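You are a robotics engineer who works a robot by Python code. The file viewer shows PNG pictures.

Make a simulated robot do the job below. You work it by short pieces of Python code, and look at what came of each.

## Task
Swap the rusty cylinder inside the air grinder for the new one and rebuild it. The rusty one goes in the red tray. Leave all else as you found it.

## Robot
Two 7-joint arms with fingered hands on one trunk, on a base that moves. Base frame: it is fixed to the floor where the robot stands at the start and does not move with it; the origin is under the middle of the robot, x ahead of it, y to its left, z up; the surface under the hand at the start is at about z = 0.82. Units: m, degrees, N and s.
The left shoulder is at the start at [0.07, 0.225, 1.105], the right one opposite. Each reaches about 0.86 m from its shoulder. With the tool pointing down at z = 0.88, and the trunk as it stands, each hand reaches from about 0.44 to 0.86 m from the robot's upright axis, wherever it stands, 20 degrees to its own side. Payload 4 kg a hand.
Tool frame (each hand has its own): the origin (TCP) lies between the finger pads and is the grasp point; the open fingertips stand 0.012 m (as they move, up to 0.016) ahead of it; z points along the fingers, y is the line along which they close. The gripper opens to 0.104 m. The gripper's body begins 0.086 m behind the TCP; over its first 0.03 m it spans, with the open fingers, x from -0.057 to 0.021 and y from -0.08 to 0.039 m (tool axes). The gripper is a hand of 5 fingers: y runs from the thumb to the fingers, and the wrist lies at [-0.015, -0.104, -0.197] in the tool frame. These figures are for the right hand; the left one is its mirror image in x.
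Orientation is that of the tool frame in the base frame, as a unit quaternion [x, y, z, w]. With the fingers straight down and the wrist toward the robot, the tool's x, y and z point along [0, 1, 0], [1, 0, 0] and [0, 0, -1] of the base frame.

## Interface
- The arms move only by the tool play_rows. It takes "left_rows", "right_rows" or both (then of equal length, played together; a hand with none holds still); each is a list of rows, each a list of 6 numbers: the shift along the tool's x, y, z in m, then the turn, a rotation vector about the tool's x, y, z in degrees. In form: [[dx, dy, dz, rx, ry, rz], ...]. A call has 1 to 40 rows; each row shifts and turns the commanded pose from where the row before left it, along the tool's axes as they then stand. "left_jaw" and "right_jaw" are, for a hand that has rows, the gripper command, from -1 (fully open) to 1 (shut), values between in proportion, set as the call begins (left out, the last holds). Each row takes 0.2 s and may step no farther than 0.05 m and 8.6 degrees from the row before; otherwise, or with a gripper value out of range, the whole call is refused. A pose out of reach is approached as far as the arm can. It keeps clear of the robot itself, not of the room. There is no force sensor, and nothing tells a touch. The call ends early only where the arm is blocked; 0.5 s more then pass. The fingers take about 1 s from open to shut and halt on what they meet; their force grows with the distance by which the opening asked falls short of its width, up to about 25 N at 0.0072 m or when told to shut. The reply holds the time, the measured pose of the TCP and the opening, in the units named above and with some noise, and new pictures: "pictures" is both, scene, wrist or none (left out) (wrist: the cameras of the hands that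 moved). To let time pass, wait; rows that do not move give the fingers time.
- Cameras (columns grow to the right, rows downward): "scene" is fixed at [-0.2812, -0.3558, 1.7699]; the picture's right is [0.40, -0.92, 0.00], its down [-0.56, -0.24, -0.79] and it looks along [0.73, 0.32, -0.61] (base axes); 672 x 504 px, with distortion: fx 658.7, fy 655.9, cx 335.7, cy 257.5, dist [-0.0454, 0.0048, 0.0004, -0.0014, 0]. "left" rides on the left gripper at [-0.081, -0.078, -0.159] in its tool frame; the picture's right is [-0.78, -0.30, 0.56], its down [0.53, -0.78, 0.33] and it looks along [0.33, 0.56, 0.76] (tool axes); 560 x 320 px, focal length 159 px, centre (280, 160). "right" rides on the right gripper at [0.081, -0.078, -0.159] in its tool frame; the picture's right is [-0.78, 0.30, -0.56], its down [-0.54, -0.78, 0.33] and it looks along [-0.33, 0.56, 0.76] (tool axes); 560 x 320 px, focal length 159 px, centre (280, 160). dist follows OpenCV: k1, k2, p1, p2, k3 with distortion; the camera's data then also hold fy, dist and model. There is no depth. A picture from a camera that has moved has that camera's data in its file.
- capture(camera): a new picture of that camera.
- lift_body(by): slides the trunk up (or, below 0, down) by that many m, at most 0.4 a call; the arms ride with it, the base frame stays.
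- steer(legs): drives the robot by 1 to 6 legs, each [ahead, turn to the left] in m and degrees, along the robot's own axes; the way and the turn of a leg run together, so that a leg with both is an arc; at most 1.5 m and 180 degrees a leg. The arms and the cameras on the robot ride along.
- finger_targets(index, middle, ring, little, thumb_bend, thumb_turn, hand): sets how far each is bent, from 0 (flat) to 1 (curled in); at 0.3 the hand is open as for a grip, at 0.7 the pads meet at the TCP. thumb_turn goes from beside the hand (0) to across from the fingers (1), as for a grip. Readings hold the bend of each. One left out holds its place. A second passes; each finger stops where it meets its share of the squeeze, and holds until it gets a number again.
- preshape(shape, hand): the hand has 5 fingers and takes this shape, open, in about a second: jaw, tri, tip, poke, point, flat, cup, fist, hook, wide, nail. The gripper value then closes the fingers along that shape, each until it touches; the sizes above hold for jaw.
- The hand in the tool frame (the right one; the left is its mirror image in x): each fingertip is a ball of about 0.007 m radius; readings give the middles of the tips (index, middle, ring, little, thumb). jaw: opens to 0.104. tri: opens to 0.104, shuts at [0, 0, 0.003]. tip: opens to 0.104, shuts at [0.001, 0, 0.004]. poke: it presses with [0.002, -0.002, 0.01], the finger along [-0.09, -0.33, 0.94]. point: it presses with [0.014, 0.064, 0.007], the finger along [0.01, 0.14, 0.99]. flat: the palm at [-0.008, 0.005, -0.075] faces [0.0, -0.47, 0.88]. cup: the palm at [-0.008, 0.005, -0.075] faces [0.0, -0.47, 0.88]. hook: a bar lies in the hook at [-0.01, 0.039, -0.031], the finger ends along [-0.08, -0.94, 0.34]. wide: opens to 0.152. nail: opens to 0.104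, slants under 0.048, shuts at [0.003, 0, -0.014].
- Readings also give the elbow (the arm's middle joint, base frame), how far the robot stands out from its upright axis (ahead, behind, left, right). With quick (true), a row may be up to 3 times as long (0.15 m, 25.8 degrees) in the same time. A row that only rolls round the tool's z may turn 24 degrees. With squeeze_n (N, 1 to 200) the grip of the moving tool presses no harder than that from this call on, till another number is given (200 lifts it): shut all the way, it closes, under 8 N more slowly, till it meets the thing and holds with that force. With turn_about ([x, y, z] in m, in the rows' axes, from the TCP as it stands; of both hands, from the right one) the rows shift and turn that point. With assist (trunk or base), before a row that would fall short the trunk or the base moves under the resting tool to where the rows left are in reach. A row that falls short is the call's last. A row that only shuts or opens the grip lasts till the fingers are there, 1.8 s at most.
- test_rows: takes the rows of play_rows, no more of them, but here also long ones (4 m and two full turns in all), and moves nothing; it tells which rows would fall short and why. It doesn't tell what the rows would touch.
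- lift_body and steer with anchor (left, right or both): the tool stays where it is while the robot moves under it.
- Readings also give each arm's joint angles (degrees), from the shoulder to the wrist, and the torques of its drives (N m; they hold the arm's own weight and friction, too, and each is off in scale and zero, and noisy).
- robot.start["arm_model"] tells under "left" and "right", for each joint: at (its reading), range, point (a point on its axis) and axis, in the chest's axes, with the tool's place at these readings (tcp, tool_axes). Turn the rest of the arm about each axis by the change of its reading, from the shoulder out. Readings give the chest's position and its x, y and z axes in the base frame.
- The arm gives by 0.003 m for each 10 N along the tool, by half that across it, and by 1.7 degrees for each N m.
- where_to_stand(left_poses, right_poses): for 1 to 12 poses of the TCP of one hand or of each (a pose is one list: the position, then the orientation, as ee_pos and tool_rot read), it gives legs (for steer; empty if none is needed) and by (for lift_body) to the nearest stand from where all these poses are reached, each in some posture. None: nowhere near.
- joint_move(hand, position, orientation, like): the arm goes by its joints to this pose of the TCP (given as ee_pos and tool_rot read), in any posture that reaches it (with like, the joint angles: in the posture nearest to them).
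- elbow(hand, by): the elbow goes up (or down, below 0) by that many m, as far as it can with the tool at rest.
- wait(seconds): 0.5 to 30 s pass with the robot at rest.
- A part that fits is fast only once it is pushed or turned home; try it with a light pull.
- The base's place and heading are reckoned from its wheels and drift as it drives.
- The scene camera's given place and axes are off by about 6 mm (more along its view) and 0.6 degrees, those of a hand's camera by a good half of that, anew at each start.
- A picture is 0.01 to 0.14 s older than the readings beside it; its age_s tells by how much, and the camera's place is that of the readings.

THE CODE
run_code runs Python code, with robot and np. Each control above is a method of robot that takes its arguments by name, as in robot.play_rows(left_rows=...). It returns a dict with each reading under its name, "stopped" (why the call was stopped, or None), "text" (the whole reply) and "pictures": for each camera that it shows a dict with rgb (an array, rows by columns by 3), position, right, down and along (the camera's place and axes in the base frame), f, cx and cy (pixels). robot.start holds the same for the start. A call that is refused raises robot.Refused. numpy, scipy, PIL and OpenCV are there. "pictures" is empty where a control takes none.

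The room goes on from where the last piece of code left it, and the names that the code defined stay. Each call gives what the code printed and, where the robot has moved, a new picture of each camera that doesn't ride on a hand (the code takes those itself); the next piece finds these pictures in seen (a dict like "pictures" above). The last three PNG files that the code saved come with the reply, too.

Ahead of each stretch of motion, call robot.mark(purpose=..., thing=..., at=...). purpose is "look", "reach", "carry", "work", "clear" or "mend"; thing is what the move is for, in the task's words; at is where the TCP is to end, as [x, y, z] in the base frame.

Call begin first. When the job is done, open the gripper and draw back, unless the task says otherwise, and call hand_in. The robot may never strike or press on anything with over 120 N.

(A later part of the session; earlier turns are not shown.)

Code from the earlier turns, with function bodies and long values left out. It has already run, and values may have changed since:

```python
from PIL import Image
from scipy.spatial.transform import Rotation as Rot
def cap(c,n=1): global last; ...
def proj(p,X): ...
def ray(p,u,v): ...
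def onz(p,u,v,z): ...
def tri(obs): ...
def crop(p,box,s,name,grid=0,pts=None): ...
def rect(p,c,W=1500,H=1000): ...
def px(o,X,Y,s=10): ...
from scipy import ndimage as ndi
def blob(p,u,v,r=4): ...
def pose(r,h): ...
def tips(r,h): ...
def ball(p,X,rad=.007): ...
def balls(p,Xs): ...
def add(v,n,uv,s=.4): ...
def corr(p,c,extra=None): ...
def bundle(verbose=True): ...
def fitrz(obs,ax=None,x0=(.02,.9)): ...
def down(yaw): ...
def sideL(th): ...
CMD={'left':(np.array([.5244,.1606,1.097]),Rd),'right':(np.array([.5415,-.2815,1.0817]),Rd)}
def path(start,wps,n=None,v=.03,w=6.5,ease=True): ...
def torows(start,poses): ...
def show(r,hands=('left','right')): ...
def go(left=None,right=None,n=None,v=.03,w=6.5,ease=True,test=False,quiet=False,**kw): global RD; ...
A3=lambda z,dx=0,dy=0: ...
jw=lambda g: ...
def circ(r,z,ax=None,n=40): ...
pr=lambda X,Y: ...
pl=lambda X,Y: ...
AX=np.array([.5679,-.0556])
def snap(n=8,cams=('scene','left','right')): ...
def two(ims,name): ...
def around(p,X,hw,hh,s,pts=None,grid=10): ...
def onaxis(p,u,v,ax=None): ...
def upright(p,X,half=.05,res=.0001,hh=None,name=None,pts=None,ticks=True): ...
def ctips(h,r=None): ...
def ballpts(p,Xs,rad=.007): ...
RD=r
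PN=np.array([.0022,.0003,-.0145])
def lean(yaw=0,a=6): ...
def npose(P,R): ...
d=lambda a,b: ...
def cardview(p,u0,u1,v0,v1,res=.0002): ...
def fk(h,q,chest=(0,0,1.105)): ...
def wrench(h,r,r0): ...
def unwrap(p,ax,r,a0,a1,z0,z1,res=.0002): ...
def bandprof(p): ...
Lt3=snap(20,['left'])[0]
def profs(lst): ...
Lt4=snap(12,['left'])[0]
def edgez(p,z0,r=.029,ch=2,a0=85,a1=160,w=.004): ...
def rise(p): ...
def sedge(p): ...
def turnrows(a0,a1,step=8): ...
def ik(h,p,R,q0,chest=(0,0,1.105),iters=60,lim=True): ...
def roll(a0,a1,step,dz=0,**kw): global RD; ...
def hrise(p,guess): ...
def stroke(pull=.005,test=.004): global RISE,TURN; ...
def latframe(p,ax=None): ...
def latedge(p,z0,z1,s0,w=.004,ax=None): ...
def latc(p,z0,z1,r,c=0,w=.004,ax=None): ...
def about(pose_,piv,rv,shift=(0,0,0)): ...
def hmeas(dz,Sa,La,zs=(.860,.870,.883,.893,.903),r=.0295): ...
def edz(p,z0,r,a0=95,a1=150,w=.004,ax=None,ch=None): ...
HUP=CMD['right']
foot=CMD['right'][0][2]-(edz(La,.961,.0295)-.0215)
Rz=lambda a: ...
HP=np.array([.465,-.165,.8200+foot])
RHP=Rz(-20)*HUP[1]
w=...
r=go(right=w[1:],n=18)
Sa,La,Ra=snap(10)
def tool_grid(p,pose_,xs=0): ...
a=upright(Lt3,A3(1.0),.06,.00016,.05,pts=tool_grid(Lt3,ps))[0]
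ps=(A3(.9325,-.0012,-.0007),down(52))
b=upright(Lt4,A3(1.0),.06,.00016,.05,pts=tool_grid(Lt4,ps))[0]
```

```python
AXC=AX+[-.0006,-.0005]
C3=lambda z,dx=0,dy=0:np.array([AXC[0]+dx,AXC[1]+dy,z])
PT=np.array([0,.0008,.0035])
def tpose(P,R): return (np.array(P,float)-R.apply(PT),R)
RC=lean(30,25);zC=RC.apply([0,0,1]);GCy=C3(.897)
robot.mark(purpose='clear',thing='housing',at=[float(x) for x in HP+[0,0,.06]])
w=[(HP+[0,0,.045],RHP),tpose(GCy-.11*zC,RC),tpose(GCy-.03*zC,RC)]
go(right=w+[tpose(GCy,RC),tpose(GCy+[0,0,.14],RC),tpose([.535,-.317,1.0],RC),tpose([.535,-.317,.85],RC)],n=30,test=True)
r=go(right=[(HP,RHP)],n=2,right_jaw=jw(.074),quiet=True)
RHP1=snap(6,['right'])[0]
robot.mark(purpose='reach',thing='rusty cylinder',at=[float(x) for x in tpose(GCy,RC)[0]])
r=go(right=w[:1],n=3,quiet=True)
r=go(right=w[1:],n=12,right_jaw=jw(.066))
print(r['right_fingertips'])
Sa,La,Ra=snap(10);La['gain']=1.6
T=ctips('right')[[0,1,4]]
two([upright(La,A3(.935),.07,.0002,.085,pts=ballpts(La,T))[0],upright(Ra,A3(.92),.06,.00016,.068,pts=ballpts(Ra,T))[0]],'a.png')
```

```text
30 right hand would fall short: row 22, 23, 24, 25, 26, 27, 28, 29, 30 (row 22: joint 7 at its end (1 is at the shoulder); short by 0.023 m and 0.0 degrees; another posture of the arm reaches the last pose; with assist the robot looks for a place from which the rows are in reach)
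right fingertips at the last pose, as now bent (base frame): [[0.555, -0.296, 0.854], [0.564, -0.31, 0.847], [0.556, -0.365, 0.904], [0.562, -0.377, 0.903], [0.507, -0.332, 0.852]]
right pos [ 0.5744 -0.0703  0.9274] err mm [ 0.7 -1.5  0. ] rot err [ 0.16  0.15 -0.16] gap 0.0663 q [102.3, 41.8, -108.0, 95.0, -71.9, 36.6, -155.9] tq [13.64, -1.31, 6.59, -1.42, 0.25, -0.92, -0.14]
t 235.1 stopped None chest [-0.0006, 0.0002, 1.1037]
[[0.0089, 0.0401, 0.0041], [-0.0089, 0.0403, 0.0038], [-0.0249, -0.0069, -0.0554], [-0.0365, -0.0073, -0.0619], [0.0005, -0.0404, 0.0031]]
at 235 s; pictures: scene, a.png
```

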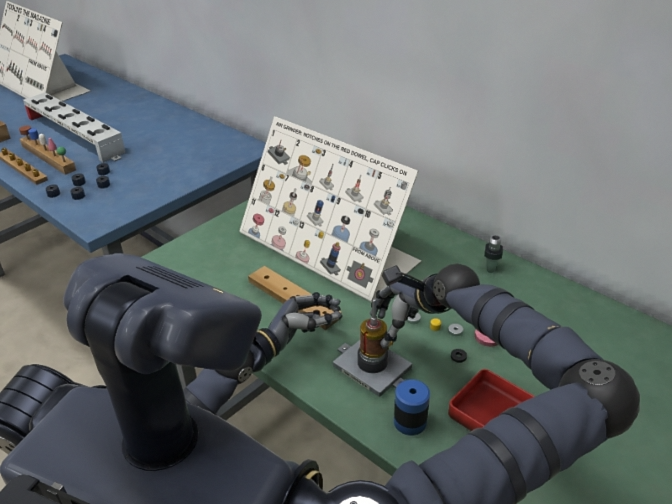

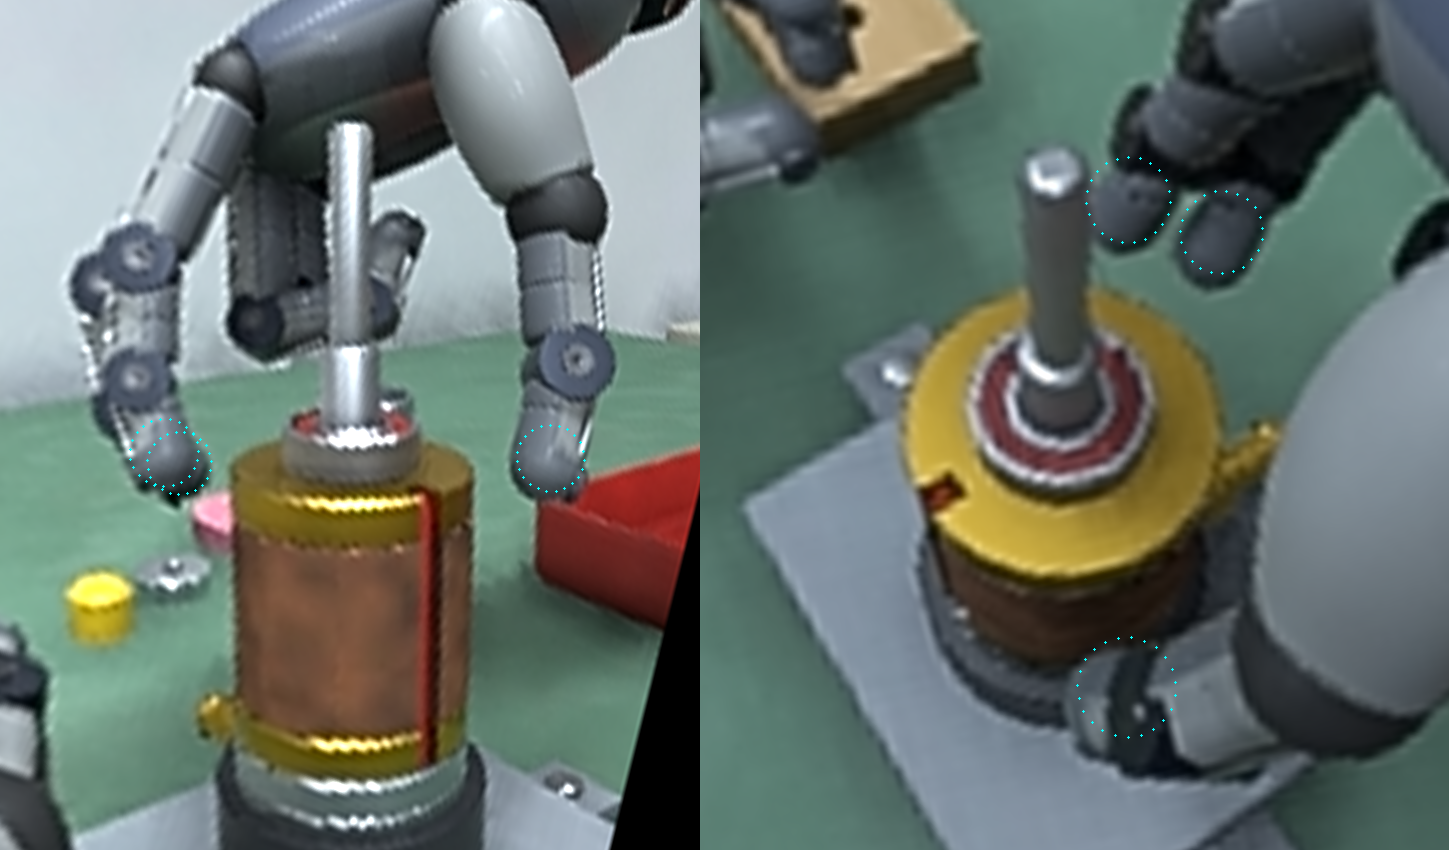

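```python
r=go(right=[tpose(GCy,RC)],n=4,quiet=True)
LC0,RC0=snap(5,['left','right']);LC0['gain']=1.6
r=go(right=[tpose(GCy,RC)],n=4,right_jaw=1,squeeze_n=13)
print(r['right_fingertips'])
LC1,RC1=snap(4,['left','right']);LC1['gain']=1.6
robot.mark(purpose='carry',thing='rusty cylinder with end plate and bearing on it',at=[float(x) for x in tpose(GCy+[0,0,.14],RC)[0]])
r=go(right=[tpose(GCy+[0,0,.009],RC)],n=4)
print(r['right_fingertips'])
Sa,La,Ra=snap(8);La['gain']=1.6
two([upright(LC1,A3(.92),.045,.00015,.08)[0],upright(La,A3(.92),.045,.00015,.08)[0]],'a.png')
two([upright(RC0,A3(.91),.05,.0002)[0],upright(Ra,A3(.919),.05,.0002)[0],upright(Sa,A3(.9),.05,.0002)[0]],'b.png')
```

```text
right pos [ 0.5691 -0.0583  0.9014] err mm [ 1.8 -0.5  1.2] rot err [ 0.16  0.15 -0.16] gap 0.0426 q [100.3, 40.4, -109.9, 96.0, -75.8, 33.0, -152.6] tq [14.05, -1.52, 6.76, -1.59, 0.12, -1.23, -0.08]
t 238.5 stopped None chest [-0.0005, 0.0002, 1.1037]
[[0.0083, 0.0264, 0.0042], [-0.009, 0.0268, 0.0043], [-0.0247, -0.007, -0.0625], [-0.0359, -0.0066, -0.0679], [-0.0004, -0.0315, 0.0029]]
right pos [ 0.5672 -0.0579  0.907 ] err mm [-0.1 -0.1 -2.2] rot err [ 0.09  0.07 -0.27] gap 0.0423 q [101.1, 40.7, -109.5, 96.4, -75.7, 33.8, -152.2] tq [15.07, -0.85, 8.01, -1.15, 0.26, -1.32, 0.02]
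t 239.6 stopped None chest [0.0018, -0.0008, 1.1037]
[[0.0083, 0.0264, 0.0042], [-0.009, 0.0268, 0.0043], [-0.0258, -0.0049, -0.0642], [-0.0374, -0.0065, -0.0696], [-0.0005, -0.0297, 0.003]]
at 240 s; pictures: scene, a.png, b.png
```

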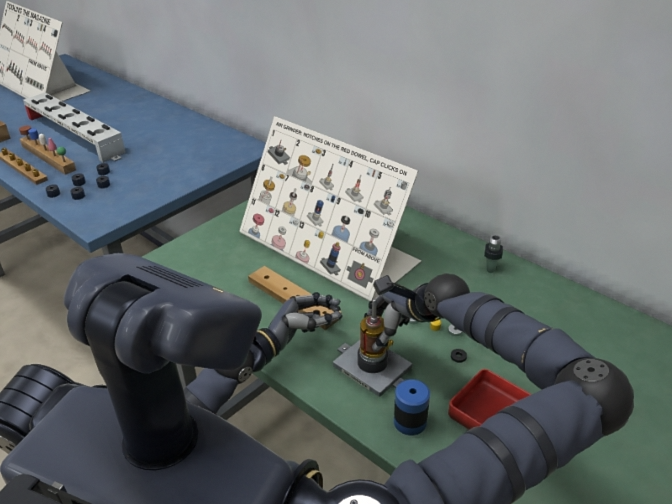

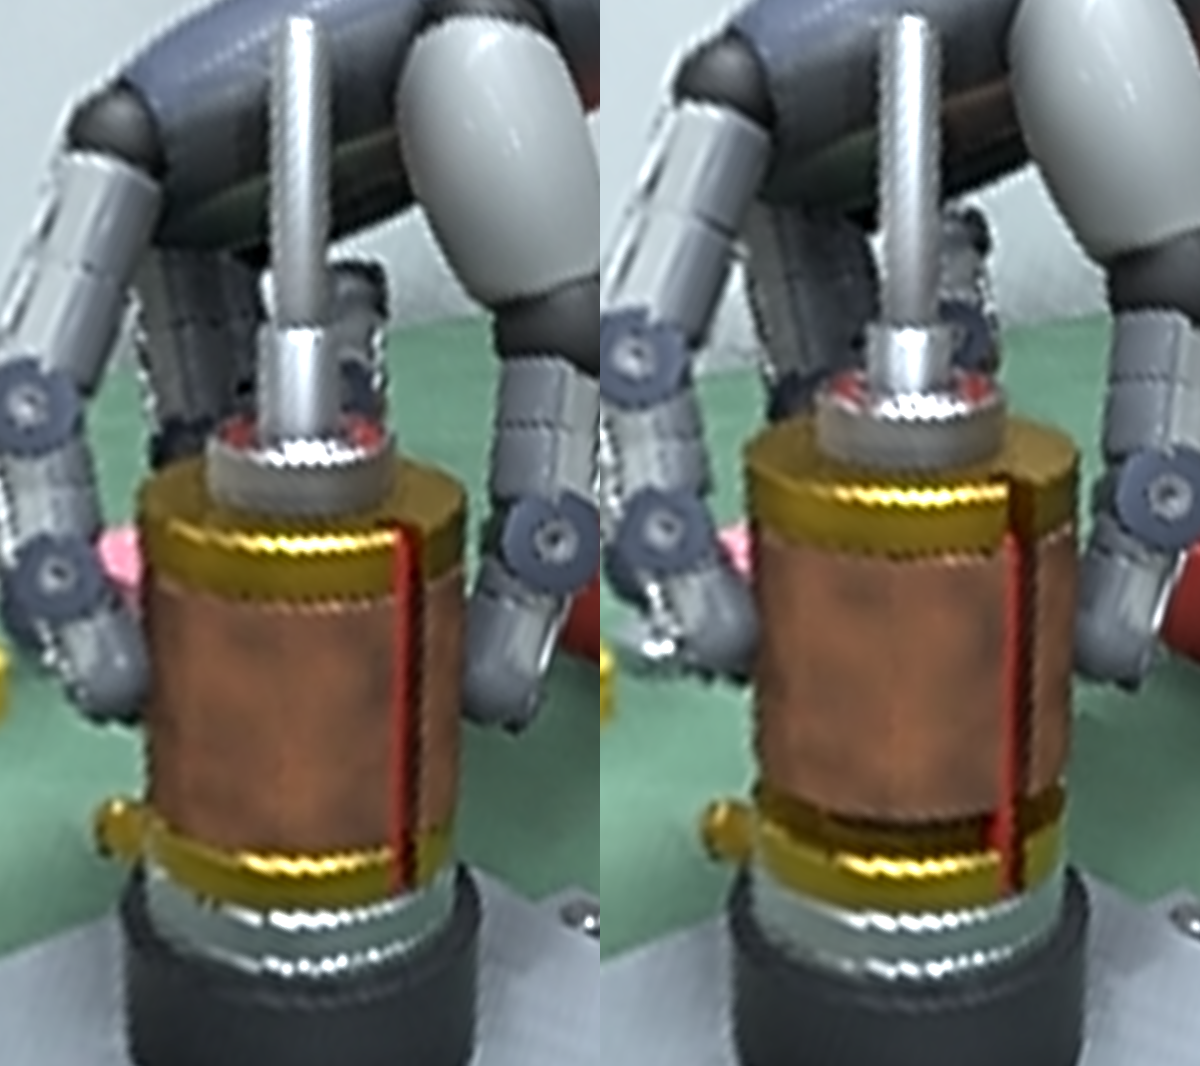

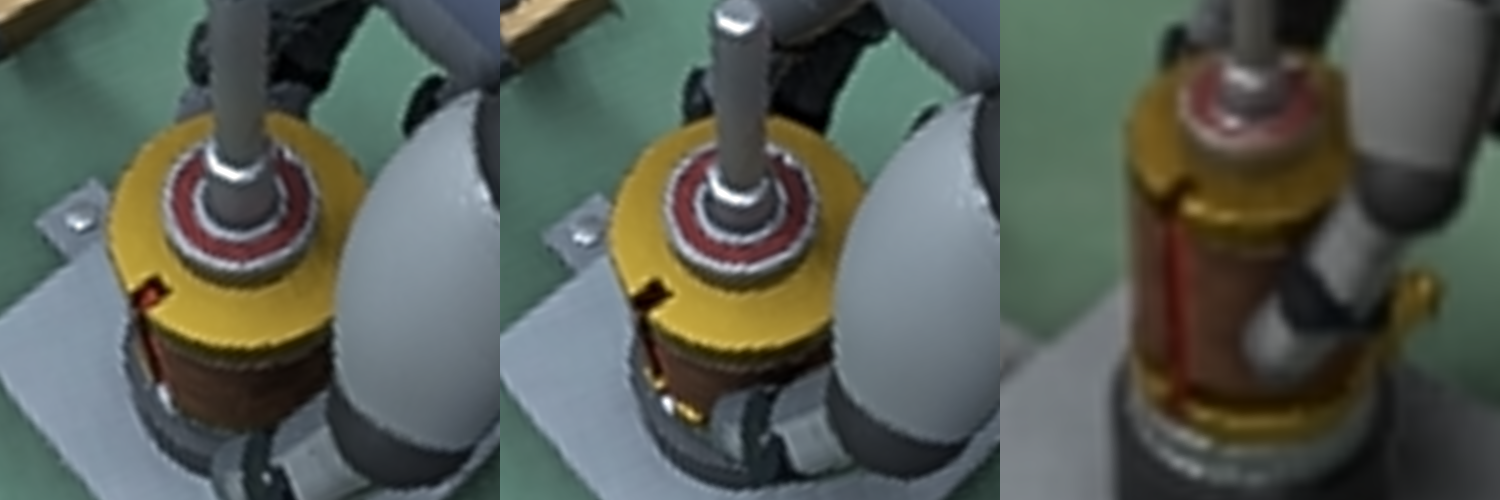

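```python
GCy=GCy+[.0005,.0003,0]
r=go(right=[tpose(GCy+[0,0,.028],RC)],n=6)
print(r['right_fingertips'])
Sa,La,Ra=snap(10);La['gain']=1.8;Sa['gain']=1.5
print('base',latc(La,.834,.850,.029),'cyl',[latc(La,z,z+.008,.0245) for z in(.897,.905,.925)],'spindle',latc(La,.975,.99,.004,w=.003))
two([upright(La,A3(.92),.045,.00015,.08)[0],upright(Sa,A3(.92),.045,.00015,.08)[0]],'a.png')
```

```text
right pos [ 0.5678 -0.0575  0.9274] err mm [-0.  -0.  -0.8] rot err [ 0.24  0.11 -0.28] gap 0.0416 q [103.4, 40.6, -109.3, 96.2, -73.3, 35.4, -152.8] tq [15.1, -1.19, 8.08, -1.87, 0.3, -1.6, -0.04]
t 241.0 stopped None chest [0.0015, -0.001, 1.1041]
[[0.0083, 0.0264, 0.0042], [-0.009, 0.0268, 0.0043], [-0.0258, -0.0049, -0.0642], [-0.0374, -0.0065, -0.0696], [0.0018, -0.0303, 0.0023]]
base (np.float64(1.37), np.float64(58.8)) cyl [(np.float64(1.74), np.float64(49.4)), (np.float64(1.72), np.float64(49.7)), (np.float64(2.09), np.float64(49.4))] spindle (np.float64(-0.32), np.float64(6.1))
at 241 s; pictures: scene, a.png
```

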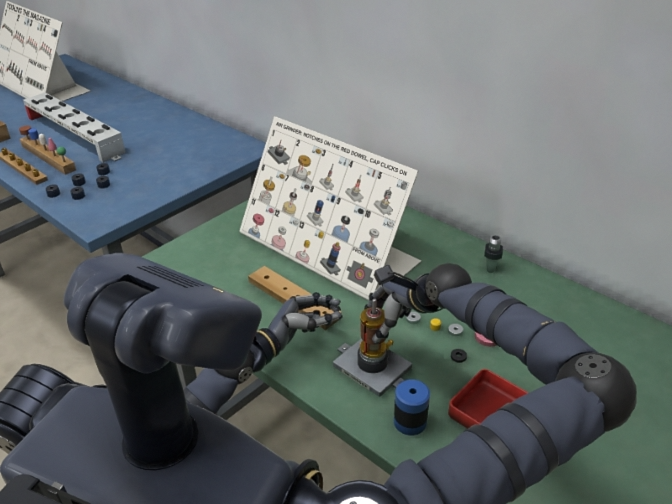

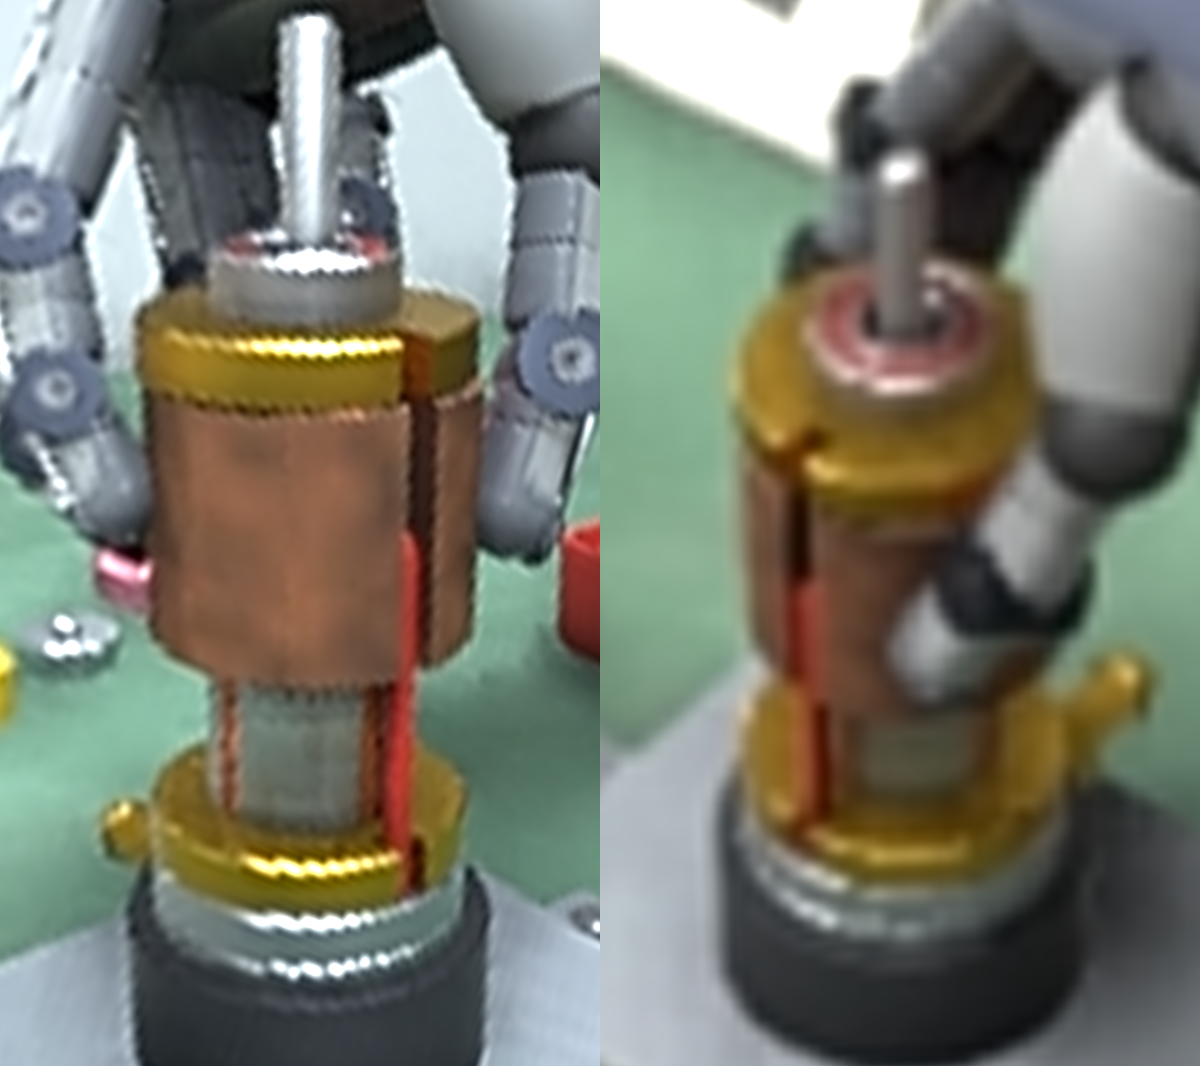

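```python
r=go(right=[tpose(GCy+[0,0,.138],RC)],n=12)
print(r['right_fingertips'])
Sa,La,Ra=snap(10);La['gain']=1.6;Sa['gain']=1.3
LCU,RCU=La,Ra
two([upright(La,A3(.965),.045,.00018,.115)[0],upright(Sa,A3(.965),.045,.00018,.115)[0]],'a.png')
two([upright(Ra,A3(1.045),.05,.00014)[0]],'b.png')
print('base',latc(La,.834,.850,.029),'cyl',[latc(La,z,z+.008,.0245) for z in(1.008,1.016)])
```

```text
right pos [ 0.5674 -0.0584  1.0391] err mm [-0.4 -0.9  0.9] rot err [ 0.16  0.15 -0.16] gap 0.041 q [112.3, 40.3, -103.0, 93.3, -65.4, 47.8, -153.1] tq [14.64, -1.88, 7.87, -2.83, 0.36, -1.66, 0.01]
t 243.8 stopped None chest [0.0003, 0.0004, 1.1045]
[[0.0083, 0.0264, 0.0042], [-0.009, 0.0268, 0.0043], [-0.0258, -0.0049, -0.0642], [-0.0374, -0.0065, -0.0696], [-0.0004, -0.0311, 0.0028]]
base (np.float64(1.39), np.float64(58.8)) cyl [(np.float64(2.49), np.float64(49.2)), (np.float64(2.63), np.float64(49.6))]
at 244 s; pictures: scene, a.png, b.png
```

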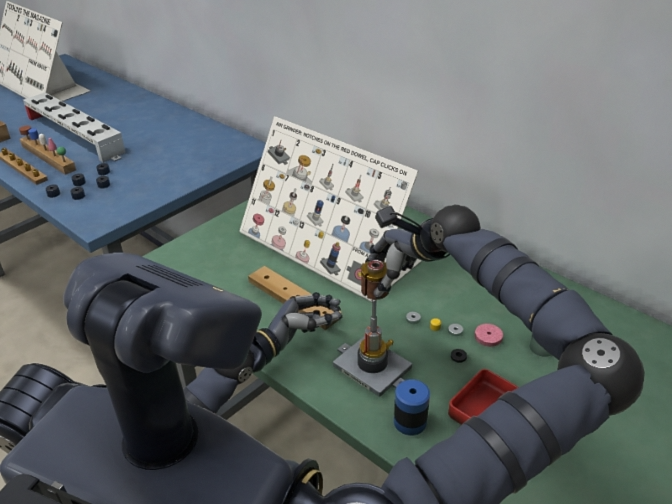

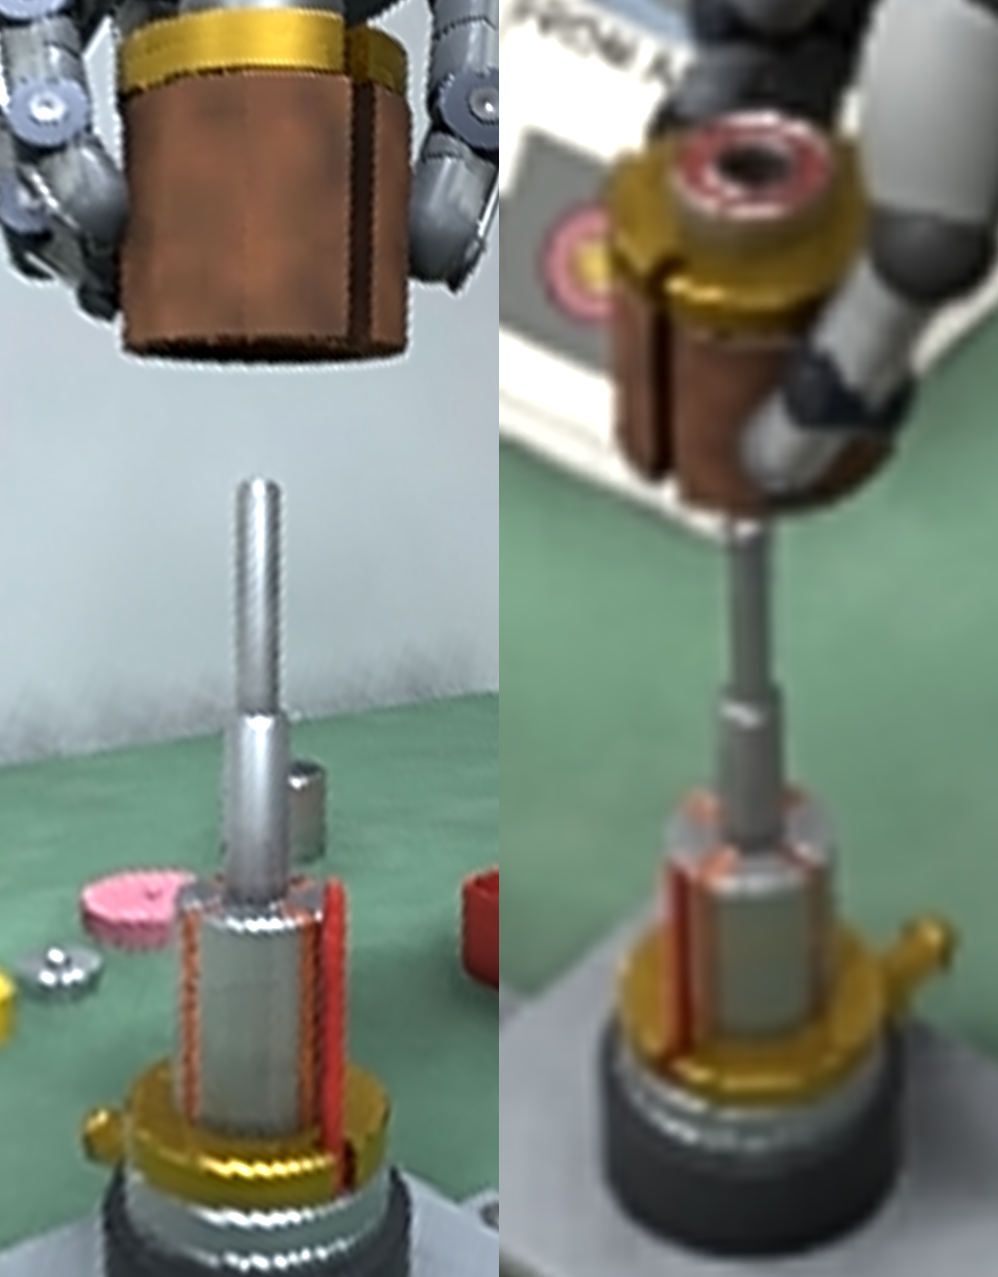

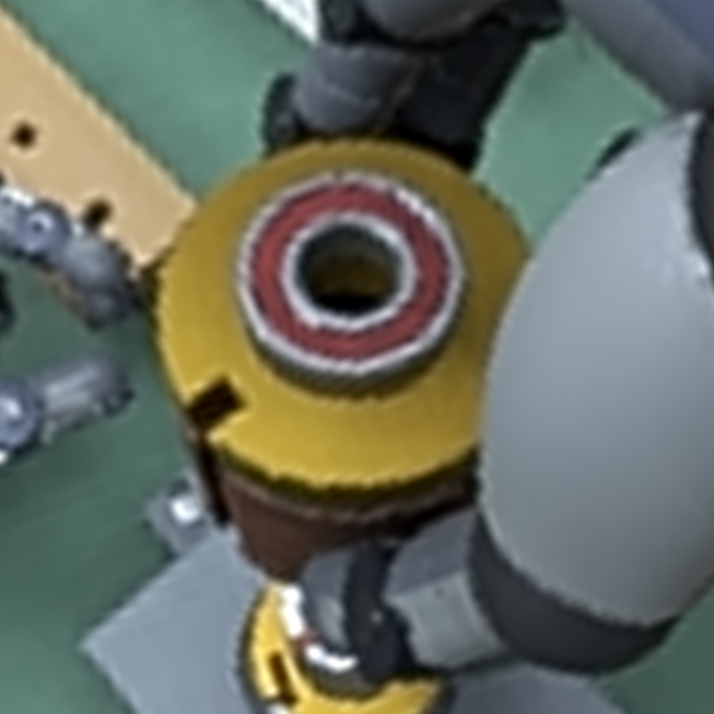

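```python
ax=AXC+[-.0012,-.0008]
M=np.vstack([circ(.0245,z,ax) for z in(1.008,1.048,1.056)]+[circ(.0245,z,AXC) for z in(.862,.870)]+[circ(.004,.9935,AXC,12),circ(.015,.909,AXC)])
two([upright(La,A3(1.03),.04,.00012,.05,pts=M)[0],upright(Sa,A3(1.03),.04,.00012,.05,pts=M)[0]],'a.png')
# tray corners from two views
crop(Sa,(440,360,570,470),9,'s.png',10)
print([edz(La,z,.0245,w=.005) for z in(1.008,1.048,1.056)],[edz(La,z,.0245,w=.003) for z in(.862,.870)])
```

```text
[np.float64(1.0116), np.float64(1.04768), np.float64(1.05576)] [np.float64(0.85948), np.float64(0.86926)]
at 244 s; pictures: a.png, s.png
```

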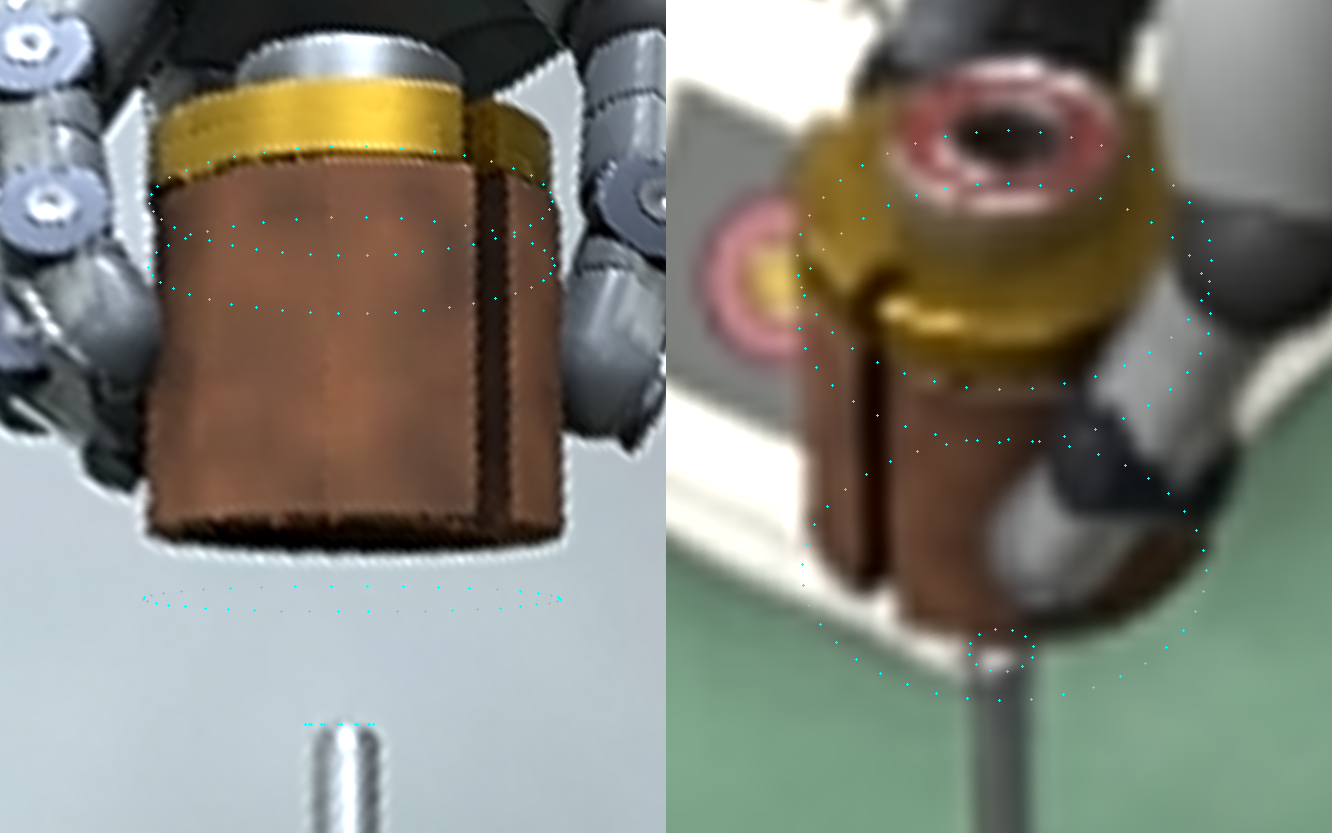

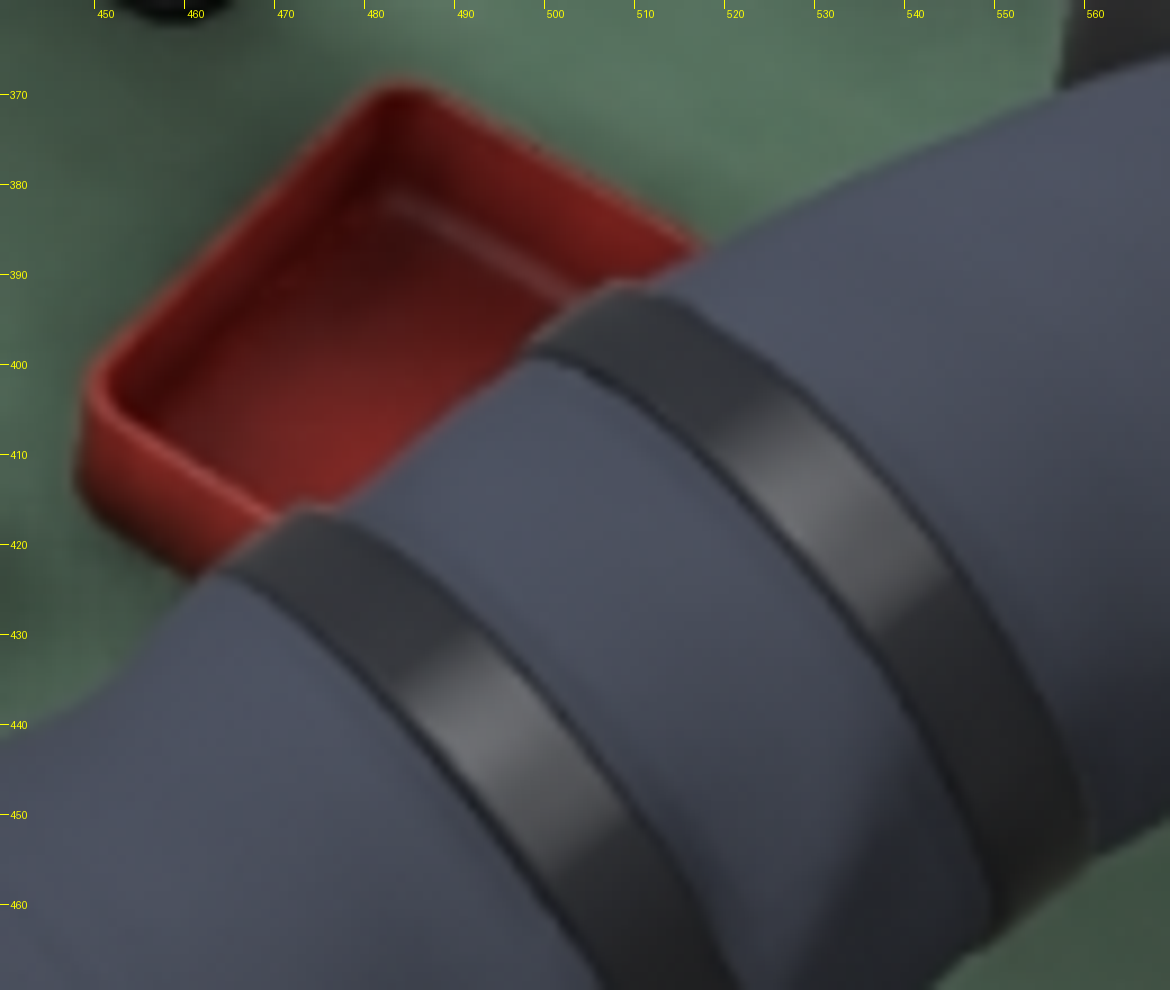

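```python
Sa,La,Ra=snap(8)
Image.fromarray(Sa['rgb']).resize((1344,1008),Image.BICUBIC).save('s.png')
two([Image.fromarray(La['rgb']).resize((1120,640),Image.BICUBIC)],'l.png')
two([Image.fromarray(Ra['rgb']).resize((1120,640),Image.BICUBIC)],'r.png')
print(PT,PN,GCy)
print(RD['text'])
```

```text
[0.     0.0008 0.0035] [ 0.0022  0.0003 -0.0145] [ 0.5678 -0.0558  0.897 ]
time_s: 243.8
left_ee_pos: [0.5974, 0.035, 0.9119]
left_tool_rot: [0.355, 0.612, -0.353, 0.612]
left_finger_gap: 0.0129
left_shape: tri
left_bend: [0.65, 0.66, 0.95, 0.96, 0.65, 1.0]
left_fingertips: [[-0.0088, 0.013, 0.0043], [0.0096, 0.0125, 0.0046], [0.0247, -0.0068, -0.0562], [0.0354, -0.0074, -0.0621], [-0.0006, -0.0134, 0.003]]
left_joint angles: [9.1, 7.9, -19.5, 109.4, 11.2, -25.0, 90.1]
left_joint torques: [11.88, -0.04, 2.25, 7.64, -0.06, 1.12, -0.06]
left_elbow: [0.1387, 0.2642, 0.7867]
right_ee_pos: [0.5674, -0.0584, 1.0391]
right_tool_rot: [0.489, 0.844, 0.109, -0.189]
right_finger_gap: 0.041
right_shape: tri
right_bend: [0.55, 0.55, 1.0, 1.0, 0.55, 1.0]
right_fingertips: [[0.0083, 0.0264, 0.0042], [-0.009, 0.0268, 0.0043], [-0.0258, -0.0049, -0.0642], [-0.0374, -0.0065, -0.0696], [-0.0004, -0.0311, 0.0028]]
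right_joint angles: [112.3, 40.3, -103.0, 93.3, -65.4, 47.8, -153.1]
right_joint torques: [14.64, -1.88, 7.87, -2.83, 0.36, -1.66, 0.01]
right_elbow: [0.3179, -0.4262, 1.2002]
right joints allow a turn about the tool's z of: [140.0, -10.0]
trunk travel left (down, up): [-0.6, 0.34]
robot x, y, heading: [-0.0001, -0.0013, -0.0]
stands out: [0.637, 0.27, 0.326, 0.498]
chest position: [0.0003, 0.0004, 1.1045]
chest axes: [[1.0, 0.0, -0.0005], [0.0, 1.0, 0.0001], [0.0005, -0.0001, 1.0]]
at 244 s; pictures: s.png, l.png, r.png
```

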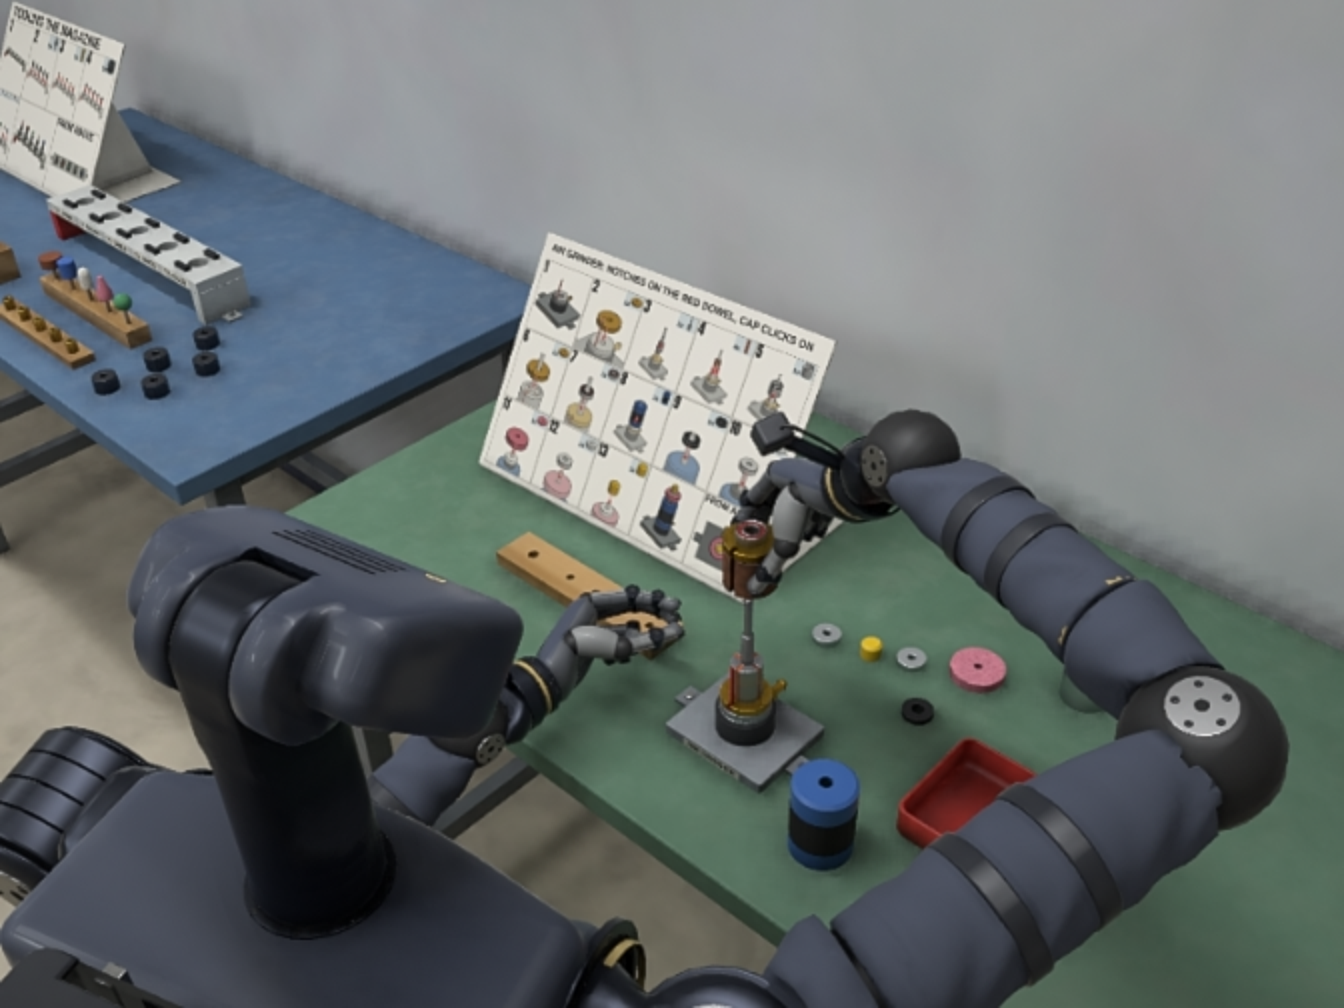

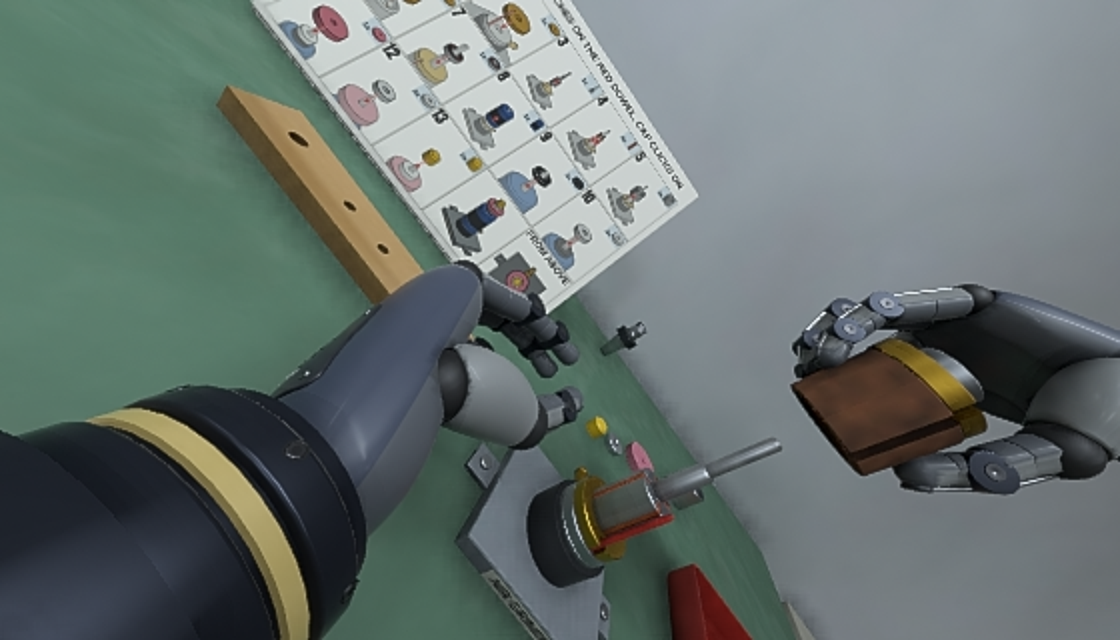

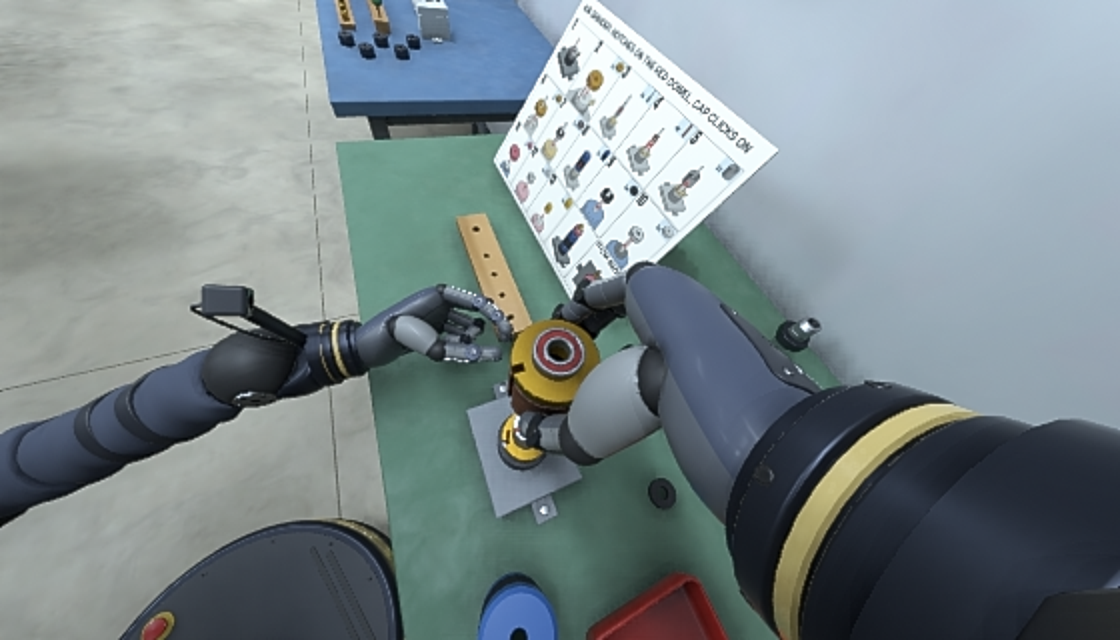

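```python
TC=np.array([0.535,-0.317])
P0=GCy+[0,0,.138]
W=[tpose([0.562,-0.12,1.03],lean(5,25)),tpose([0.55,-0.21,1.0],lean(-35,25)),tpose([0.54,-0.29,.95],lean(-75,25)),tpose([*TC,.90],lean(-90,25)),tpose([*TC,.862],lean(-90,25))]
go(right=W,test=True)
```

```text
25 every row is in reach
right fingertips at the last pose, as now bent (base frame): [[0.543, -0.344, 0.866], [0.527, -0.344, 0.859], [0.482, -0.312, 0.914], [0.47, -0.311, 0.914], [0.534, -0.286, 0.864]]
at 244 s; pictures: scene
```

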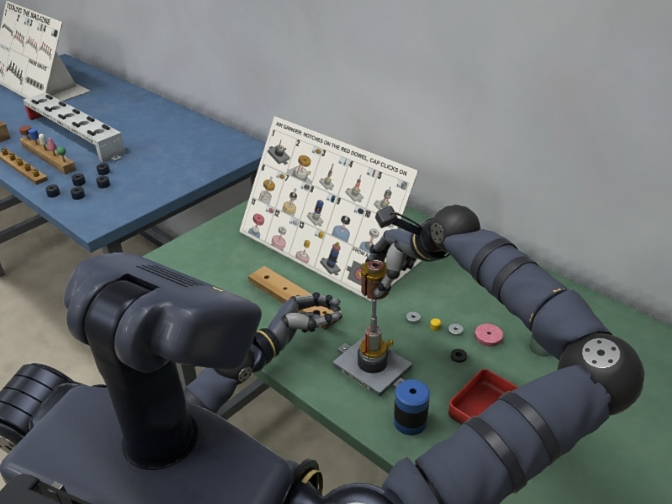

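```python
robot.mark(purpose="carry",thing="rusty cylinder to the red tray",at=[TC[0],TC[1],0.845])
W[-1]=tpose([*TC,.858],lean(-90,25))
r=go(right=W,n=30)
Sa,La,Ra=snap(8)
X=np.array([*TC,.85])
ims=[upright(p,X,half=.09,res=.0003,hh=.07,pts=np.vstack([circ(.0245,.839,TC),circ(.0245,.879,TC)]))[0] for p in (Sa,Ra)]
two(ims,'a.png')
two([Image.fromarray(Ra['rgb']).resize((1120,640),Image.BICUBIC)],'r.png')
```

```text
right pos [ 0.5338 -0.3173  0.8617] err mm [ 0.3 -1.1  0.5] rot err [-0.02  0.04  0.11] gap 0.041 q [108.8, 47.1, -127.1, 116.2, -122.7, 92.2, -9.6] tq [12.3, -2.24, 5.86, -1.14, -0.68, 1.17, 0.06]
t 250.4 stopped None chest [0.0003, 0.0004, 1.1049]
at 250 s; pictures: scene, a.png, r.png
```

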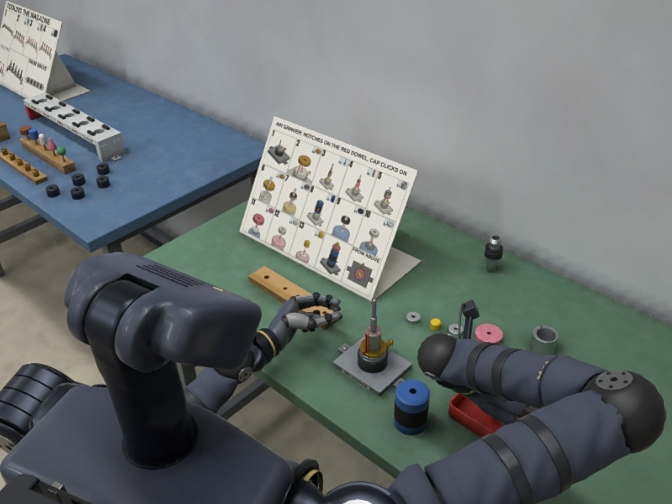

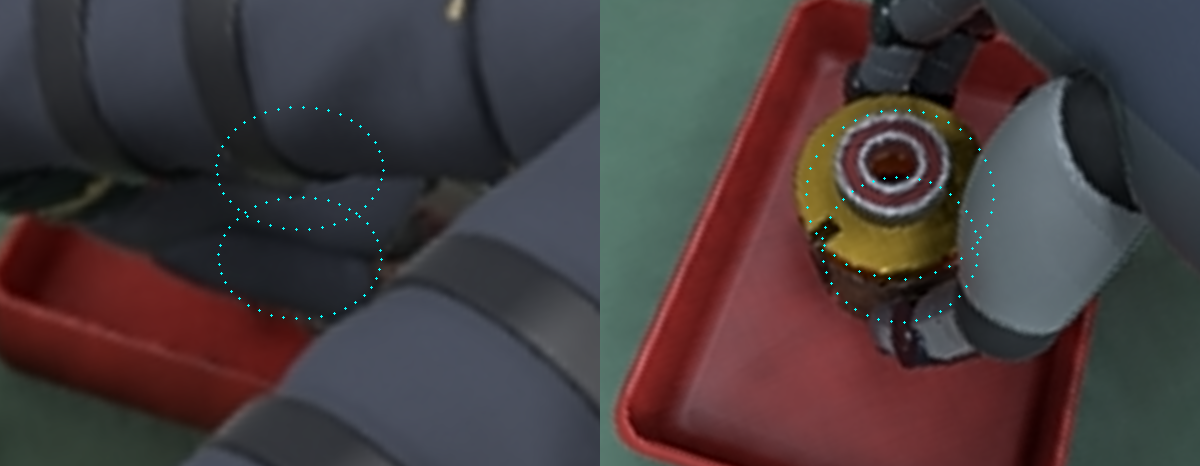

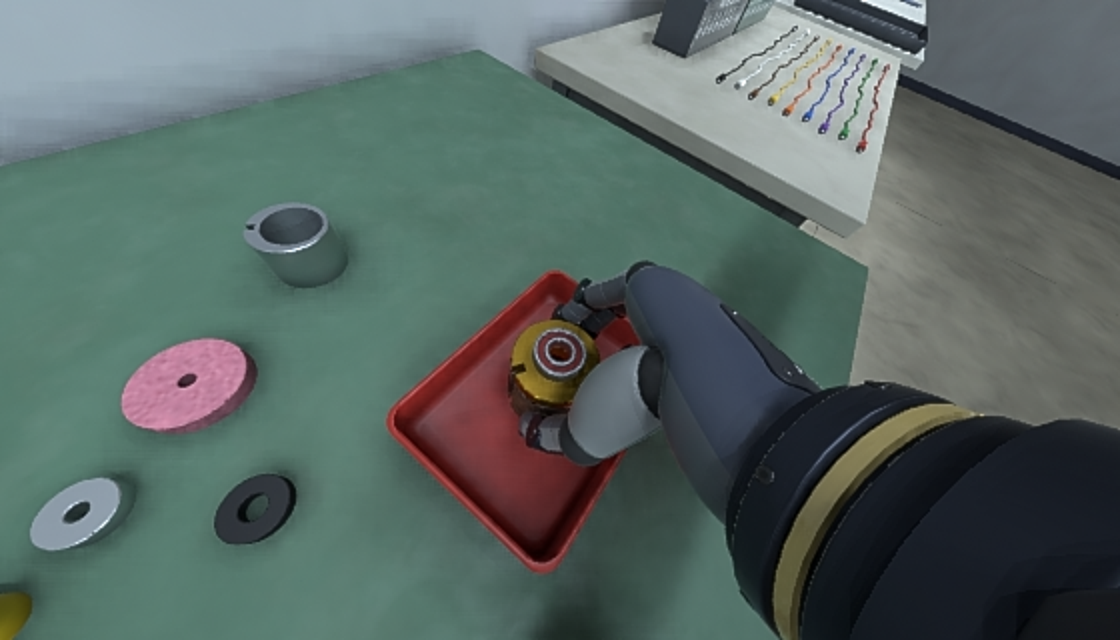

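```python
r0=RD;Rhi=Ra
r=go(right=[tpose([*TC,.8425],lean(-90,25))],n=5)
print(wrench('right',r,r0))
Sa,La,Ra=snap(8)
X=np.array([*TC,.85])
two([upright(p,CMD['right'][0]+[0,0,d],half=.05,res=.00015,hh=.05)[0] for p,d in ((Rhi,.0155),(Ra,0))],'a.png')
```

```text
right pos [ 0.5332 -0.3166  0.8476] err mm [-0.3 -0.4  1.9] rot err [-0.05 -0.07  0.22] gap 0.041 q [106.7, 46.4, -127.5, 115.3, -124.1, 91.2, -8.3] tq [12.92, -2.36, 5.54, -1.11, -0.58, 1.29, -0.01]
t 251.8 stopped None chest [0.0004, 0.0002, 1.1049]
[-0.4  -0.22  1.01  0.    0.16 -0.01]
at 252 s; pictures: scene, a.png
```

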